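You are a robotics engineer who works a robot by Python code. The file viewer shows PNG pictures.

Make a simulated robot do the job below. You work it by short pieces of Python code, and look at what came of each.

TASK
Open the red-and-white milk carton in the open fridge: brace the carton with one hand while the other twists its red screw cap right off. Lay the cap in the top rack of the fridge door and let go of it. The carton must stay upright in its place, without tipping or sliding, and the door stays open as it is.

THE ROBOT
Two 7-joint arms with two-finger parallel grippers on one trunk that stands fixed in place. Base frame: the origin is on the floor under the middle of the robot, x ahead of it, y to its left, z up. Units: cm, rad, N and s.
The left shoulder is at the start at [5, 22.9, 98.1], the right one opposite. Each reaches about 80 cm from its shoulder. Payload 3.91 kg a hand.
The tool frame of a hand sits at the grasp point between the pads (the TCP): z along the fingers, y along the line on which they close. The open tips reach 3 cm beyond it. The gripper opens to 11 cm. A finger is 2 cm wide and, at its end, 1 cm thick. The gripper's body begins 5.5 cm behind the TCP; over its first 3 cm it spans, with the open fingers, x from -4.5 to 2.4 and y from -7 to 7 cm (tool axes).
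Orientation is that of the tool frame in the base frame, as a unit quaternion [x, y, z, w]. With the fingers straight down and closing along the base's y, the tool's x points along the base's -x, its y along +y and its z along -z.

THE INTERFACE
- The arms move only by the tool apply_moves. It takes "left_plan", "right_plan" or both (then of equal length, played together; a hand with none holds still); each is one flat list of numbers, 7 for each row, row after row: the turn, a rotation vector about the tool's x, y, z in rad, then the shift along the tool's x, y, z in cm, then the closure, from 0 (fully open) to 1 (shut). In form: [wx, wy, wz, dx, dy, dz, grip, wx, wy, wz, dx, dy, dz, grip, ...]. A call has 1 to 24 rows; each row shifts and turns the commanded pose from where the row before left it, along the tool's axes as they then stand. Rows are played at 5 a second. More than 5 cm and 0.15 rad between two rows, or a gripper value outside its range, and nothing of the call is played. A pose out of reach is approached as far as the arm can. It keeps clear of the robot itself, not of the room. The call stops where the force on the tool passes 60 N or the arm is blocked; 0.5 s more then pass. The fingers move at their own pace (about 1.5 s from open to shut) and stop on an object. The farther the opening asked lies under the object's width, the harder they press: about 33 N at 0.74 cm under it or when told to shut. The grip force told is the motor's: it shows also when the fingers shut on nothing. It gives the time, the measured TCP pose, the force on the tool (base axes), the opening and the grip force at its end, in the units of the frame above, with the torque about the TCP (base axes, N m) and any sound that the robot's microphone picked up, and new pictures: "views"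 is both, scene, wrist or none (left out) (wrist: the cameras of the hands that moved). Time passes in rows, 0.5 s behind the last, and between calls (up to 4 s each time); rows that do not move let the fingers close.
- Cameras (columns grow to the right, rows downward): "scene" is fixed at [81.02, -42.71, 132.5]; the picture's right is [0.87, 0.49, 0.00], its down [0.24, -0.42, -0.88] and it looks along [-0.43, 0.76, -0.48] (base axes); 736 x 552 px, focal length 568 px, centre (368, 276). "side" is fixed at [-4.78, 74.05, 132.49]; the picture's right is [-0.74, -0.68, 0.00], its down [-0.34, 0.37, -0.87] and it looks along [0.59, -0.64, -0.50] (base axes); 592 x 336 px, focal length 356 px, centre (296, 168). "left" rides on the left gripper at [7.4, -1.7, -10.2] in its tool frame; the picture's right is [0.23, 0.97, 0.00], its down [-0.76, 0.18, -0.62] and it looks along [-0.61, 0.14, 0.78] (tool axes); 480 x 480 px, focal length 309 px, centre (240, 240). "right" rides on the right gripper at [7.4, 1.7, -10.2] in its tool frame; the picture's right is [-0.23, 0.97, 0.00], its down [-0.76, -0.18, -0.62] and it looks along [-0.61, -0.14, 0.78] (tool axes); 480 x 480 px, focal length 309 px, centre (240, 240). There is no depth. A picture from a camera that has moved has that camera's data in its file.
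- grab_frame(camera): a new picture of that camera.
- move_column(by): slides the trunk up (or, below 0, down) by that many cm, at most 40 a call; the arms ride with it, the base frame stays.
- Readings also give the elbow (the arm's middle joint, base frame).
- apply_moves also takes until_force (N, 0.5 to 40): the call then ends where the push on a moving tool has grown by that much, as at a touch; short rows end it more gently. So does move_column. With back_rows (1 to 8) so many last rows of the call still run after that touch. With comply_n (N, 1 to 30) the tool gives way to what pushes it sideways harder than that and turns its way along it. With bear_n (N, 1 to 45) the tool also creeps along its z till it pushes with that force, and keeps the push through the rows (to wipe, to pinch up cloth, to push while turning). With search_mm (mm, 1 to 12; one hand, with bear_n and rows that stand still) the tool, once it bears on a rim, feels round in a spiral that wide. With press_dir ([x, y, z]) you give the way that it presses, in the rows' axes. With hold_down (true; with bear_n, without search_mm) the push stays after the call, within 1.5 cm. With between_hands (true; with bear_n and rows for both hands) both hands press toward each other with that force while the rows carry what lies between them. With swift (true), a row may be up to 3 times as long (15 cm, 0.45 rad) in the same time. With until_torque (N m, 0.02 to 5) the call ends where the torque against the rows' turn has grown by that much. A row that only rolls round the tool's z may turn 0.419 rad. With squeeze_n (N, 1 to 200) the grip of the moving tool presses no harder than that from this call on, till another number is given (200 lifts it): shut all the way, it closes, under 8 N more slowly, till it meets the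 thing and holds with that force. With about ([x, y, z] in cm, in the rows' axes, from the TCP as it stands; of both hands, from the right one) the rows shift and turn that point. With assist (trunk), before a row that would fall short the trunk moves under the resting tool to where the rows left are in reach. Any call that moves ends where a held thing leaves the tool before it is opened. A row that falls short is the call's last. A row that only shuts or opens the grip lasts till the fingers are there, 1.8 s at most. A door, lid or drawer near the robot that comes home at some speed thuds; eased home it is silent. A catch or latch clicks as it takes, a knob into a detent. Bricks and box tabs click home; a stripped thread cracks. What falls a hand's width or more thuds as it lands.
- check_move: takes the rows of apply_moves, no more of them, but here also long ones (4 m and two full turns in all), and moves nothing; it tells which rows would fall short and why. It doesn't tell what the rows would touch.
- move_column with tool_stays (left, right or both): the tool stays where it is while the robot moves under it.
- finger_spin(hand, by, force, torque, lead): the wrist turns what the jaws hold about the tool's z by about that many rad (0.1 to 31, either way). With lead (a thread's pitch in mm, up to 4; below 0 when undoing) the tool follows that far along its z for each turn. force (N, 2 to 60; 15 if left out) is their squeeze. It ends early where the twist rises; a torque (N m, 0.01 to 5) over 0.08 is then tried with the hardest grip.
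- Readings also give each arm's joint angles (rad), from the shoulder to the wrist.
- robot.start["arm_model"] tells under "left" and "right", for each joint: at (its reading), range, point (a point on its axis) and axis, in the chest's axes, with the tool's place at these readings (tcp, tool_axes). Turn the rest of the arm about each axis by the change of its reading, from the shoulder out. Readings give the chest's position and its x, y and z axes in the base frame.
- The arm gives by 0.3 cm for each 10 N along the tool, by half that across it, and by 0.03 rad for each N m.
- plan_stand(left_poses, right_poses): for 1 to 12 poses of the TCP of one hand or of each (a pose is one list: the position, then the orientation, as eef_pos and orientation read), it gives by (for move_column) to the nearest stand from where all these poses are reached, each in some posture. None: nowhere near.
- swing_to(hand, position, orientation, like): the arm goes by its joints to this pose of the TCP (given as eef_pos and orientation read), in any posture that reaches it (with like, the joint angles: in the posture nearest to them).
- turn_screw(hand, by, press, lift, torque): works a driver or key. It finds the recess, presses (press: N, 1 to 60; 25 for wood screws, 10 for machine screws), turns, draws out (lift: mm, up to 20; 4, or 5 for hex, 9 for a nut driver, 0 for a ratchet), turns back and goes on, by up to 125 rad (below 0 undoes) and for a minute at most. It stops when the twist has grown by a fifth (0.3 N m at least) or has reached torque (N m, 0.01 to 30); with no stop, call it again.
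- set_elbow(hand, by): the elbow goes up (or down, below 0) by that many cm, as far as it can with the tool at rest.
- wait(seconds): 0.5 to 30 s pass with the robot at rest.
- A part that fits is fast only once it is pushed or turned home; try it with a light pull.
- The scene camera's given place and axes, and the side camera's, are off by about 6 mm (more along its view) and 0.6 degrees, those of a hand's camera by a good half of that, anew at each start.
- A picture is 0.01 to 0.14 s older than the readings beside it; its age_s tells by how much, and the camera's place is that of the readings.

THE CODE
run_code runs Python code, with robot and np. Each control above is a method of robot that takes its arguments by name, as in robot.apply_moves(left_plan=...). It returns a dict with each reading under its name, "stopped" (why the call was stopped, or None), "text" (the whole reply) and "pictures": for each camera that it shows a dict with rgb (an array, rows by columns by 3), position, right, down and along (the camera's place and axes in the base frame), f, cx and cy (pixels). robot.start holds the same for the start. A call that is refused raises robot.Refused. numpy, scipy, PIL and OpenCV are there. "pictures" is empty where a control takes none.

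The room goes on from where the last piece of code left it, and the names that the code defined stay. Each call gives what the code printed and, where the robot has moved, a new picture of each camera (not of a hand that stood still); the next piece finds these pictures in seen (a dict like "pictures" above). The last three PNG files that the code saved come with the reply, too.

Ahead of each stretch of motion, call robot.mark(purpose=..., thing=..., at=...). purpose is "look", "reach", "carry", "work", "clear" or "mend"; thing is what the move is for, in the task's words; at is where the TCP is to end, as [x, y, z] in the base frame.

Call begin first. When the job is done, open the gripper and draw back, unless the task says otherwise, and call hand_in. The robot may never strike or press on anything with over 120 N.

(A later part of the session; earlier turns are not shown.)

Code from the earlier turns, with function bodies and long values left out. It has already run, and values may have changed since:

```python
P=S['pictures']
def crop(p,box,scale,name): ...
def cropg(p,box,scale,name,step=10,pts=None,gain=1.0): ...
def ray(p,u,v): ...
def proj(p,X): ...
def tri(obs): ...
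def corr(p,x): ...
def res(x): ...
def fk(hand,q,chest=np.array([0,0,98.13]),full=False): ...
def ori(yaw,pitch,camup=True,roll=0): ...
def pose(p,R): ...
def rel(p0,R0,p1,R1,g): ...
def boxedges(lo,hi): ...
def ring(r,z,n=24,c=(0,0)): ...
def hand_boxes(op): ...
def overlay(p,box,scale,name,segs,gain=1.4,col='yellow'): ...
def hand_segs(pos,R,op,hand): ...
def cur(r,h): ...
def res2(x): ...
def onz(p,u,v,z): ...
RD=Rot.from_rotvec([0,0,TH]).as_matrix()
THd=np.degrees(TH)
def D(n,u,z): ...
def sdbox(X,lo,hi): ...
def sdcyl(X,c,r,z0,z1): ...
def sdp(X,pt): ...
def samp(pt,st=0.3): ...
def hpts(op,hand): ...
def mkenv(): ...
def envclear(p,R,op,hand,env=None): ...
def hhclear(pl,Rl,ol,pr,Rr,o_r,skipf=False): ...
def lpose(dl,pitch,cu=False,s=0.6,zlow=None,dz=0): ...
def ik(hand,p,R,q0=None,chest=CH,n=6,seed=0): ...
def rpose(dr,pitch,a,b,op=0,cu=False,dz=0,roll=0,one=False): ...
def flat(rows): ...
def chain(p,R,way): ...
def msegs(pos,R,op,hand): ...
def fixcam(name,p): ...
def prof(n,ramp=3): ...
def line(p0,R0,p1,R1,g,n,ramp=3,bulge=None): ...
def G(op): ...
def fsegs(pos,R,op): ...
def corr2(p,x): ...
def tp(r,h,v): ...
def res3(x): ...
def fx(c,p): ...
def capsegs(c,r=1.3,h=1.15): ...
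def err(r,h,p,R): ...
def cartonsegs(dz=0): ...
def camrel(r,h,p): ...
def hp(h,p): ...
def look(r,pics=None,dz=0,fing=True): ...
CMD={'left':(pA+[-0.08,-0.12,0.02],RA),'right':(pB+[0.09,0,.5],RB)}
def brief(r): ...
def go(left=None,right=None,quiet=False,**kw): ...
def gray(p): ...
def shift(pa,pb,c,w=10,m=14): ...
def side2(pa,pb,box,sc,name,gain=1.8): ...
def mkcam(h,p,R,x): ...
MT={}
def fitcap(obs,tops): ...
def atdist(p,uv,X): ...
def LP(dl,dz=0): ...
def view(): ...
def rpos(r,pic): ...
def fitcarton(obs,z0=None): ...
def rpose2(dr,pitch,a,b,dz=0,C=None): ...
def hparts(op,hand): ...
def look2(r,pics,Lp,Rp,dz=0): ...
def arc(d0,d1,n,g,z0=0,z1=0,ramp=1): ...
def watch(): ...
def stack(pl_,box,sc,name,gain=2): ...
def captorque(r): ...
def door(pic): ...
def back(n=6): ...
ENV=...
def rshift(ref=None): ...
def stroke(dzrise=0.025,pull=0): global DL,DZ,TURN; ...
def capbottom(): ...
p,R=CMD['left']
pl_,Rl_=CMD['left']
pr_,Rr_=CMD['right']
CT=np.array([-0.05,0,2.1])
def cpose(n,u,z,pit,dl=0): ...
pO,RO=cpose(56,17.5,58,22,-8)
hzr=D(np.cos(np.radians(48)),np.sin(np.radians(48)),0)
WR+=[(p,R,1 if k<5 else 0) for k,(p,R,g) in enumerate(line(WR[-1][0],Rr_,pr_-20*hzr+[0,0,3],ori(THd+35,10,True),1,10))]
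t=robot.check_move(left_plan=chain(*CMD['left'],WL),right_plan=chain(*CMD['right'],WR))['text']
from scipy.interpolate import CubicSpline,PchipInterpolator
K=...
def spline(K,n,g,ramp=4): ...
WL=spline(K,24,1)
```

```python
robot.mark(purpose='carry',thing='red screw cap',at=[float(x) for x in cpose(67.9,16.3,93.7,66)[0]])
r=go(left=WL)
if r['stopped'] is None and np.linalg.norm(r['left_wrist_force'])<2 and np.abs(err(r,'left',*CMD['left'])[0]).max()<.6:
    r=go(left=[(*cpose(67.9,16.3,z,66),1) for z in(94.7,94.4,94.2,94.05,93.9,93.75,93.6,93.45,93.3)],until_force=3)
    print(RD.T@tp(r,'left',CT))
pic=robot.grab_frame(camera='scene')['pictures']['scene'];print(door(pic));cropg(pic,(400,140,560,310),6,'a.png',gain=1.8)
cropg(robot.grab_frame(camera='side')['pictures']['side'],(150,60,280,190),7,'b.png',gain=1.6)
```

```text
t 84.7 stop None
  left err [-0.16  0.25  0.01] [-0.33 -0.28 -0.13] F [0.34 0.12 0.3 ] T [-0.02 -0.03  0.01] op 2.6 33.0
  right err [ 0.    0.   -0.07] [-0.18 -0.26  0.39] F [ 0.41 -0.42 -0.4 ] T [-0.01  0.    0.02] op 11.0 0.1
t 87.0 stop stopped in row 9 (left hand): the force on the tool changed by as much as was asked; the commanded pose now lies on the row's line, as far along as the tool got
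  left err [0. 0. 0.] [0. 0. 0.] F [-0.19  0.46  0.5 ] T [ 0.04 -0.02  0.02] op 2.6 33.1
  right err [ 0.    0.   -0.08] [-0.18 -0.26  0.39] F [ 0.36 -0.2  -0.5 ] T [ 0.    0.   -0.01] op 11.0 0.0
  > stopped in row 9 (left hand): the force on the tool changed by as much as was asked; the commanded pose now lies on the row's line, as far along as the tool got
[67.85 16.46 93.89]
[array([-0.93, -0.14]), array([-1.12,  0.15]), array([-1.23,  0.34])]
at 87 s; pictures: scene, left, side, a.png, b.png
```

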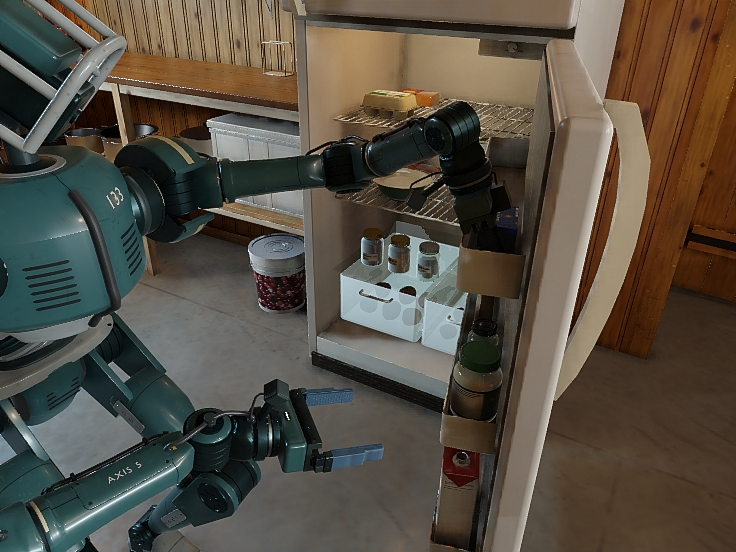

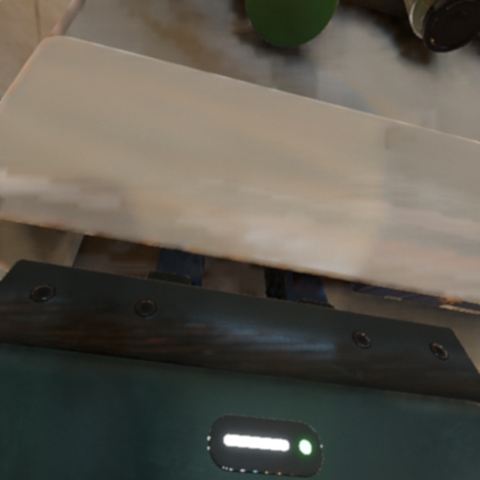

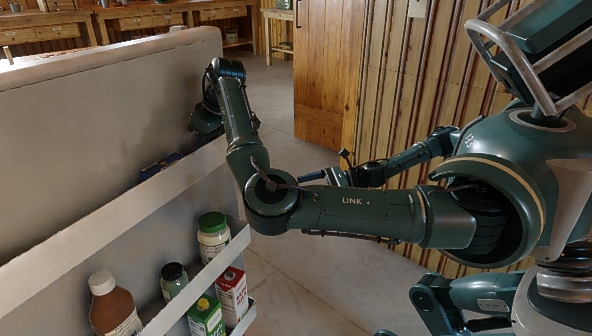

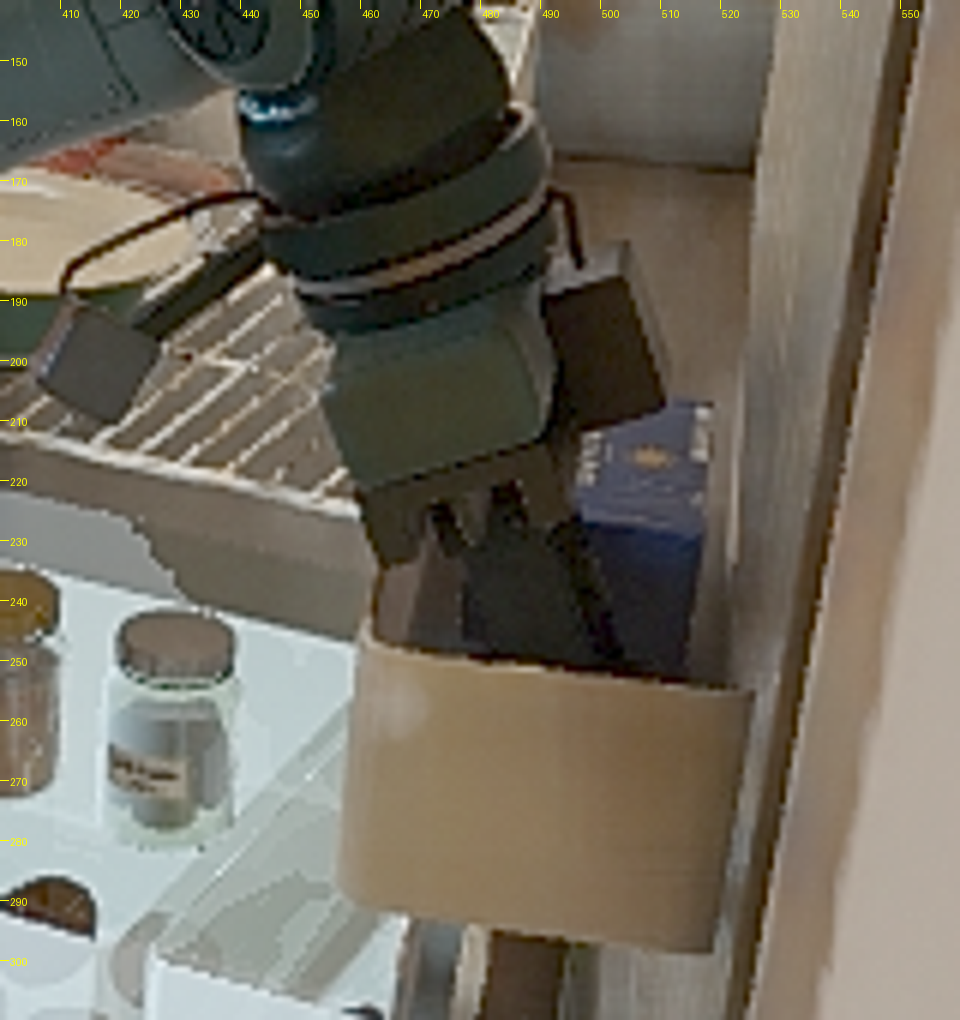

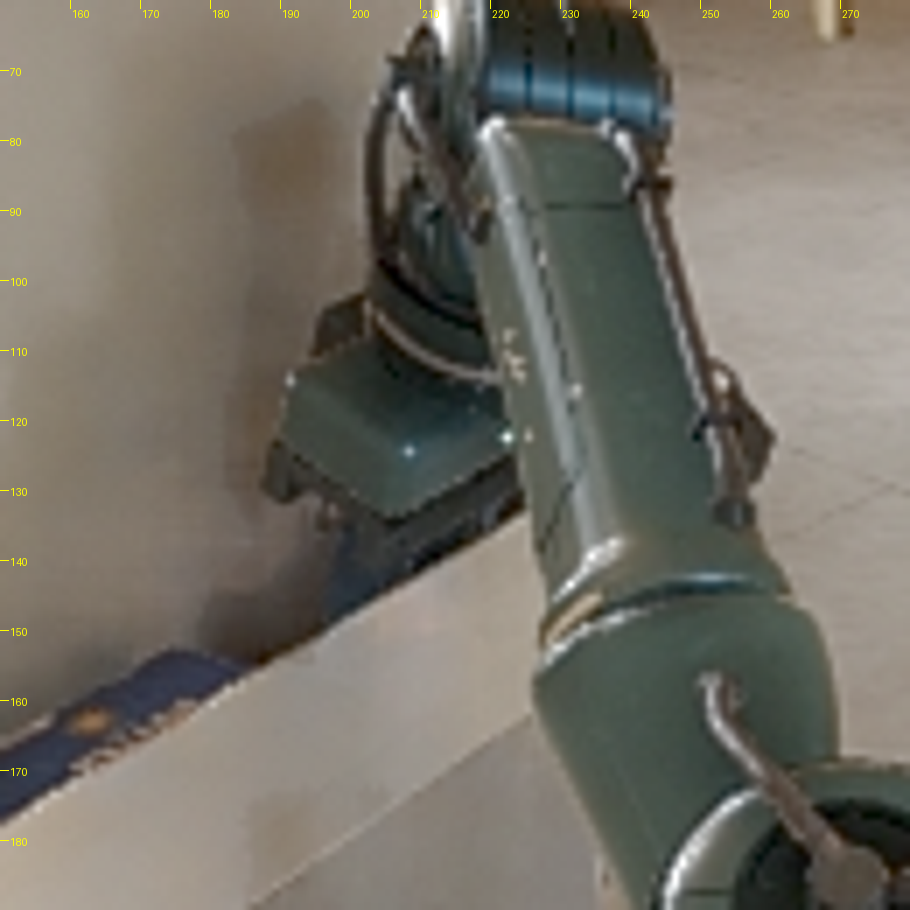

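```python
p,R=CMD['left'];c0=RD.T@(p+R@CT)
K=np.array([[*c0,66,0],[c0[0]-.3,c0[1],98,66,0],[66.3,c0[1],102.5,66,0],[64.5,c0[1],106,66,0]])
W=[(p,R,G(3.3)),(p,R,G(4.4)),(p,R,G(4.4))]+spline(K,11,G(4.4),3)
robot.mark(purpose='clear',thing='red screw cap',at=[float(x) for x in W[-1][0]])
r=go(left=W)
pic=robot.grab_frame(camera='left')['pictures']['left'];cropg(pic,(120,100,360,280),4,'a.png',gain=1.6,step=20)
print(door(robot.grab_frame(camera='scene')['pictures']['scene']))
```

```text
t 90.7 stop None
  left err [-0.01 -0.01 -0.24] [ 0.16 -0.23 -0.14] F [ 0.17 -0.15 -0.1 ] T [-0.03 -0.01  0.  ] op 4.41 0.0
  right err [-0.01  0.01 -0.07] [-0.11 -0.24  0.31] F [0.28 1.06 0.5 ] T [ 0.01  0.01 -0.01] op 11.0 0.1
[array([-0.88, -0.15]), array([-1.12,  0.15]), array([-1.24,  0.38])]
at 91 s; pictures: scene, left, side, a.png
```

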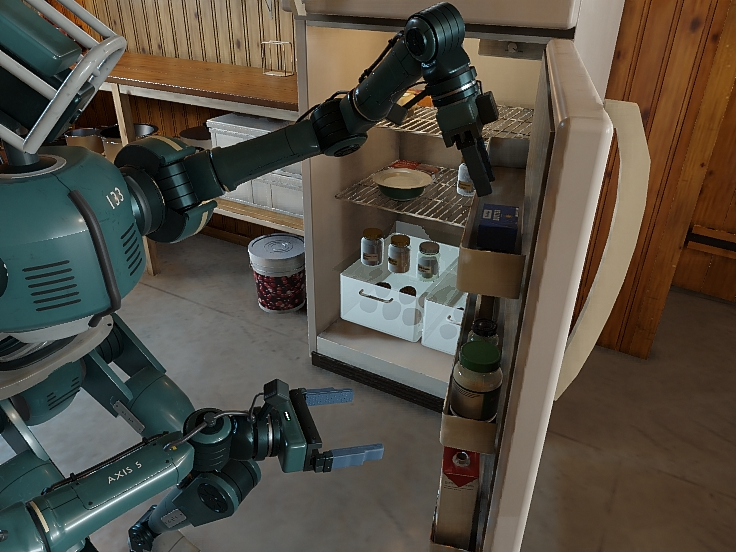

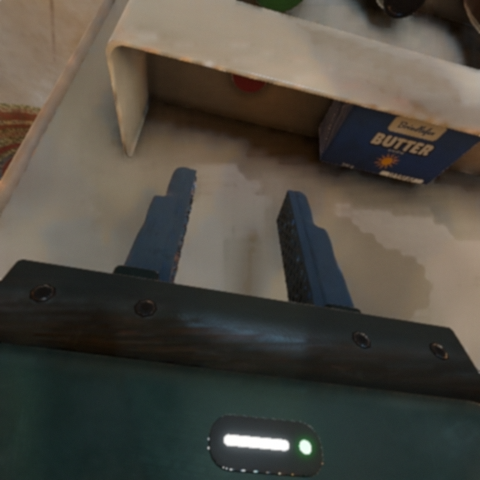

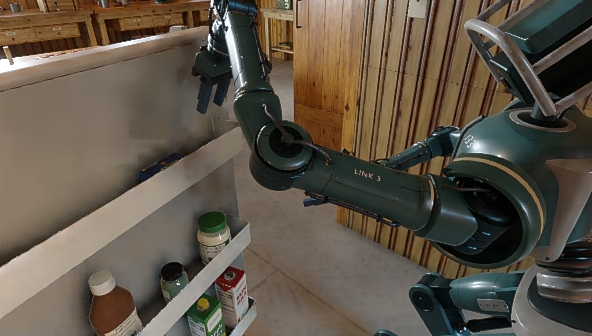

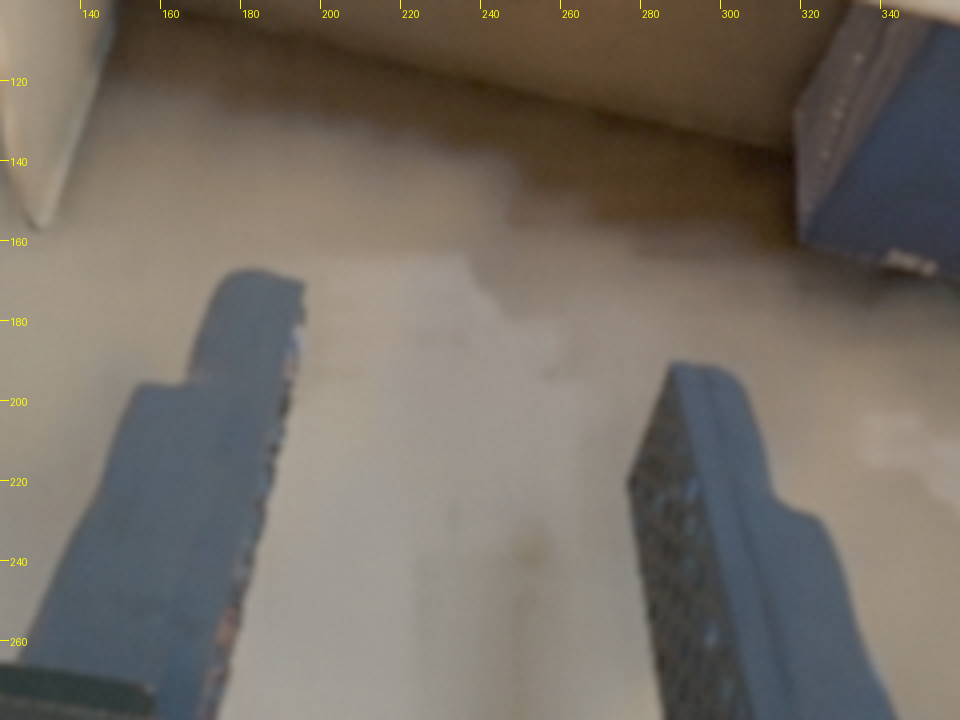

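```python
q=mkcam('left',*cur(r,'left'),MT['left']);q['rgb']=pic['rgb']
far=onz(q,247,91.5,93.7);print(RD.T@far)
overlay(q,(200,50,300,130),9,'a.png',capsegs(far-D(1.25,0,0)),gain=1.8)
p,R=CMD['left'];pE,RE=cpose(53,17,106,60)
W=line(p,R,pE,RE,0,9);t=robot.check_move(left_plan=chain(p,R,W))['text'];print(t)
if t.startswith('every'):
    robot.mark(purpose='clear',thing='red screw cap',at=[float(x) for x in pE])
    r=go(left=W)
fs=robot.grab_frame(camera='scene')['pictures']['scene'];fd=robot.grab_frame(camera='side')['pictures']['side']
print(door(fs));side2(P['scene'],fs,(410,130,560,552),2.6,'b.png',gain=1.4);side2(P['side'],fd,(80,140,270,336),3.4,'c.png',gain=1.3)
```

```text
[67.28 16.48 93.7 ]
every row is in reach
t 92.7 stop None
  left err [ 0.11  0.03 -0.05] [ 0.25  0.16 -0.05] F [-0.23  0.68 -0.1 ] T [ 0.03  0.04 -0.01] op 10.96 0.1
  right err [ 0.    0.   -0.07] [-0.1  -0.32  0.35] F [ 0.53 -0.35  0.4 ] T [ 0.01 -0.02 -0.05] op 11.0 0.1
[array([-0.88, -0.16]), array([-1.05,  0.18]), array([-1.23,  0.35])]
at 93 s; pictures: scene, left, side, a.png, b.png, c.png
```

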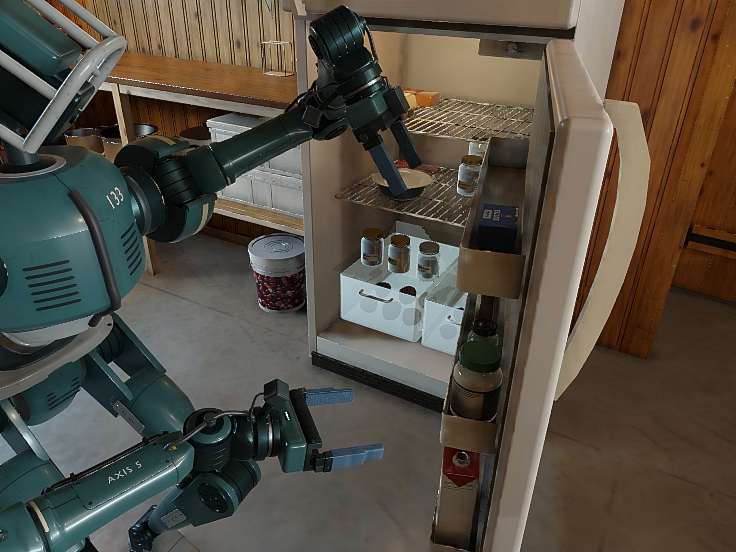

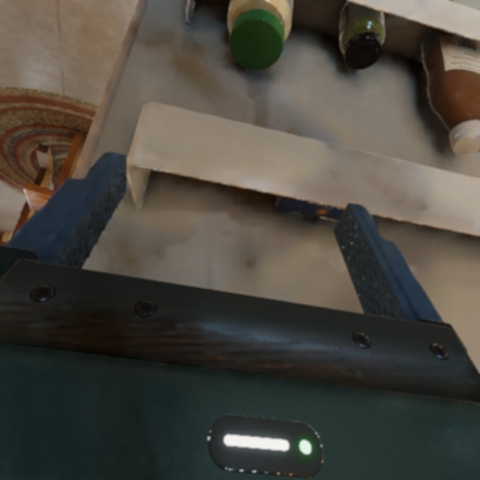

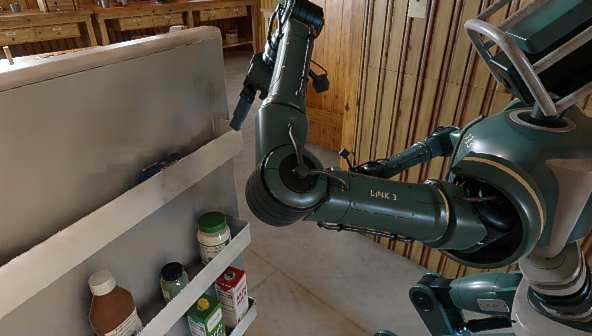

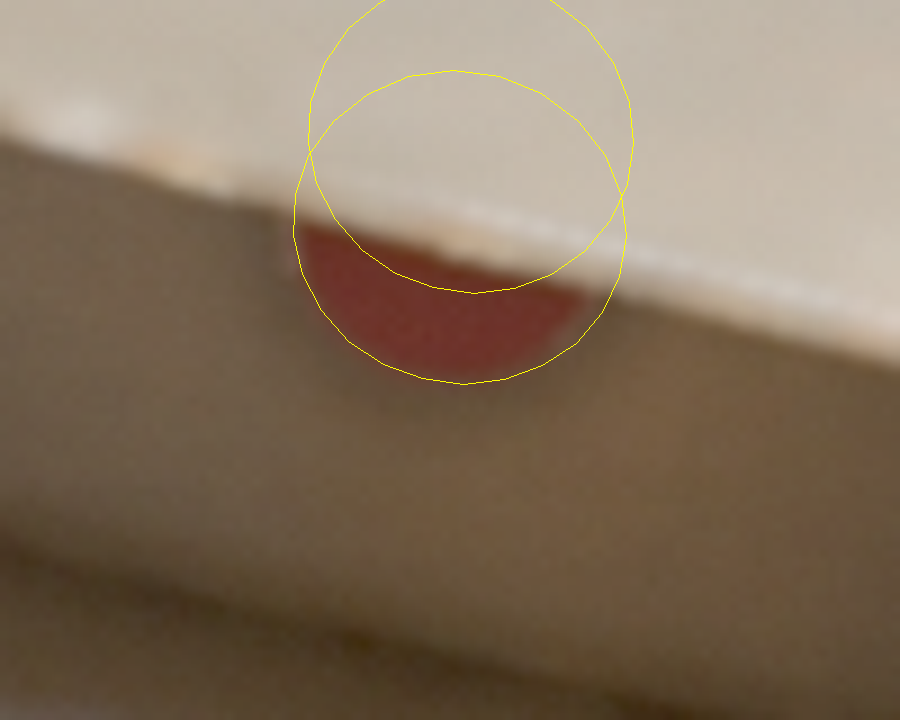

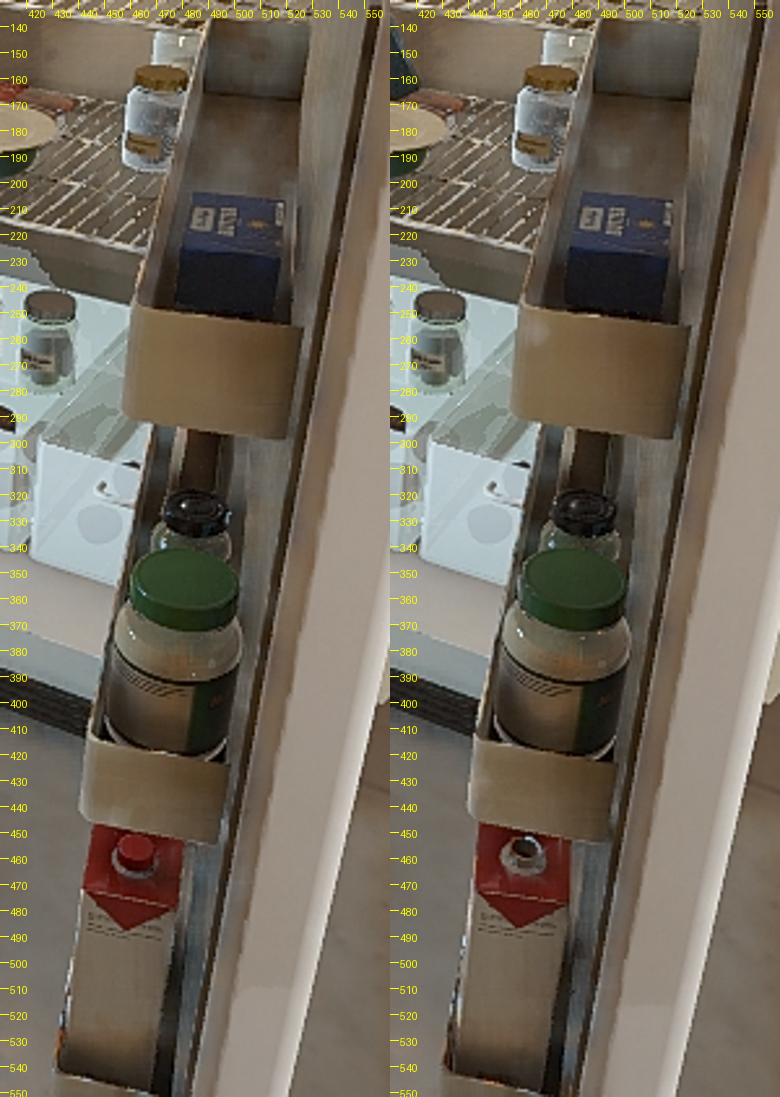

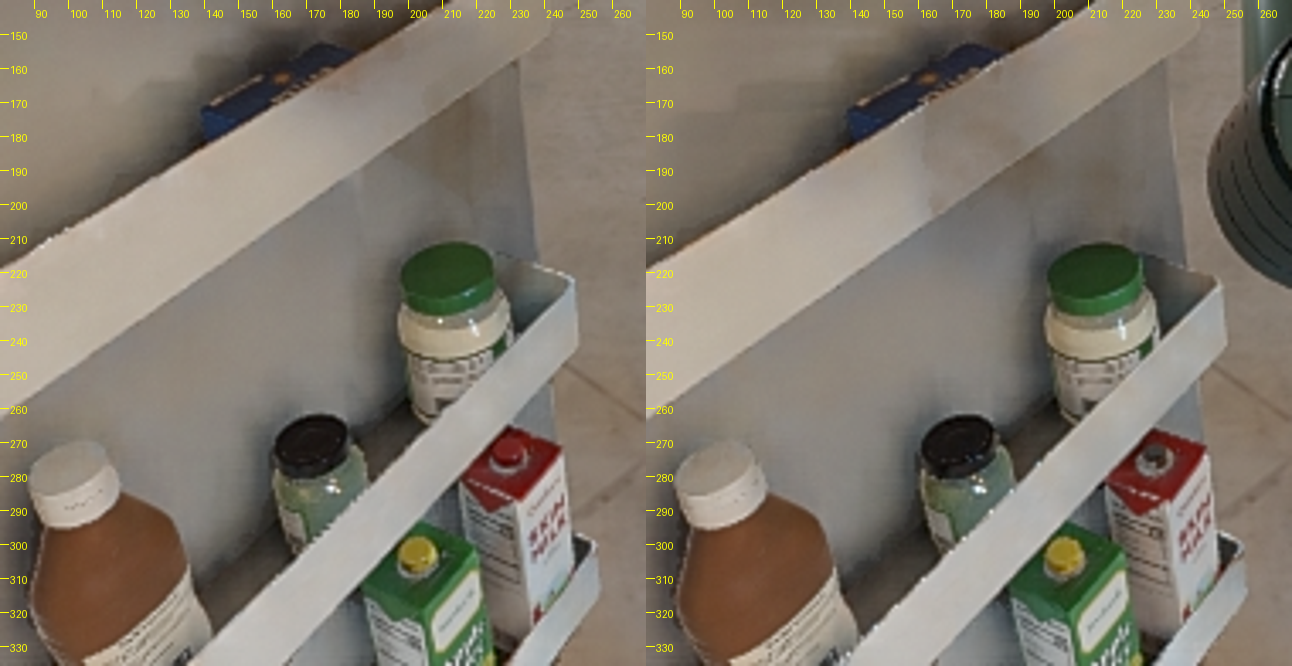

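Request:
hand_in()

```text
Handed in.
```

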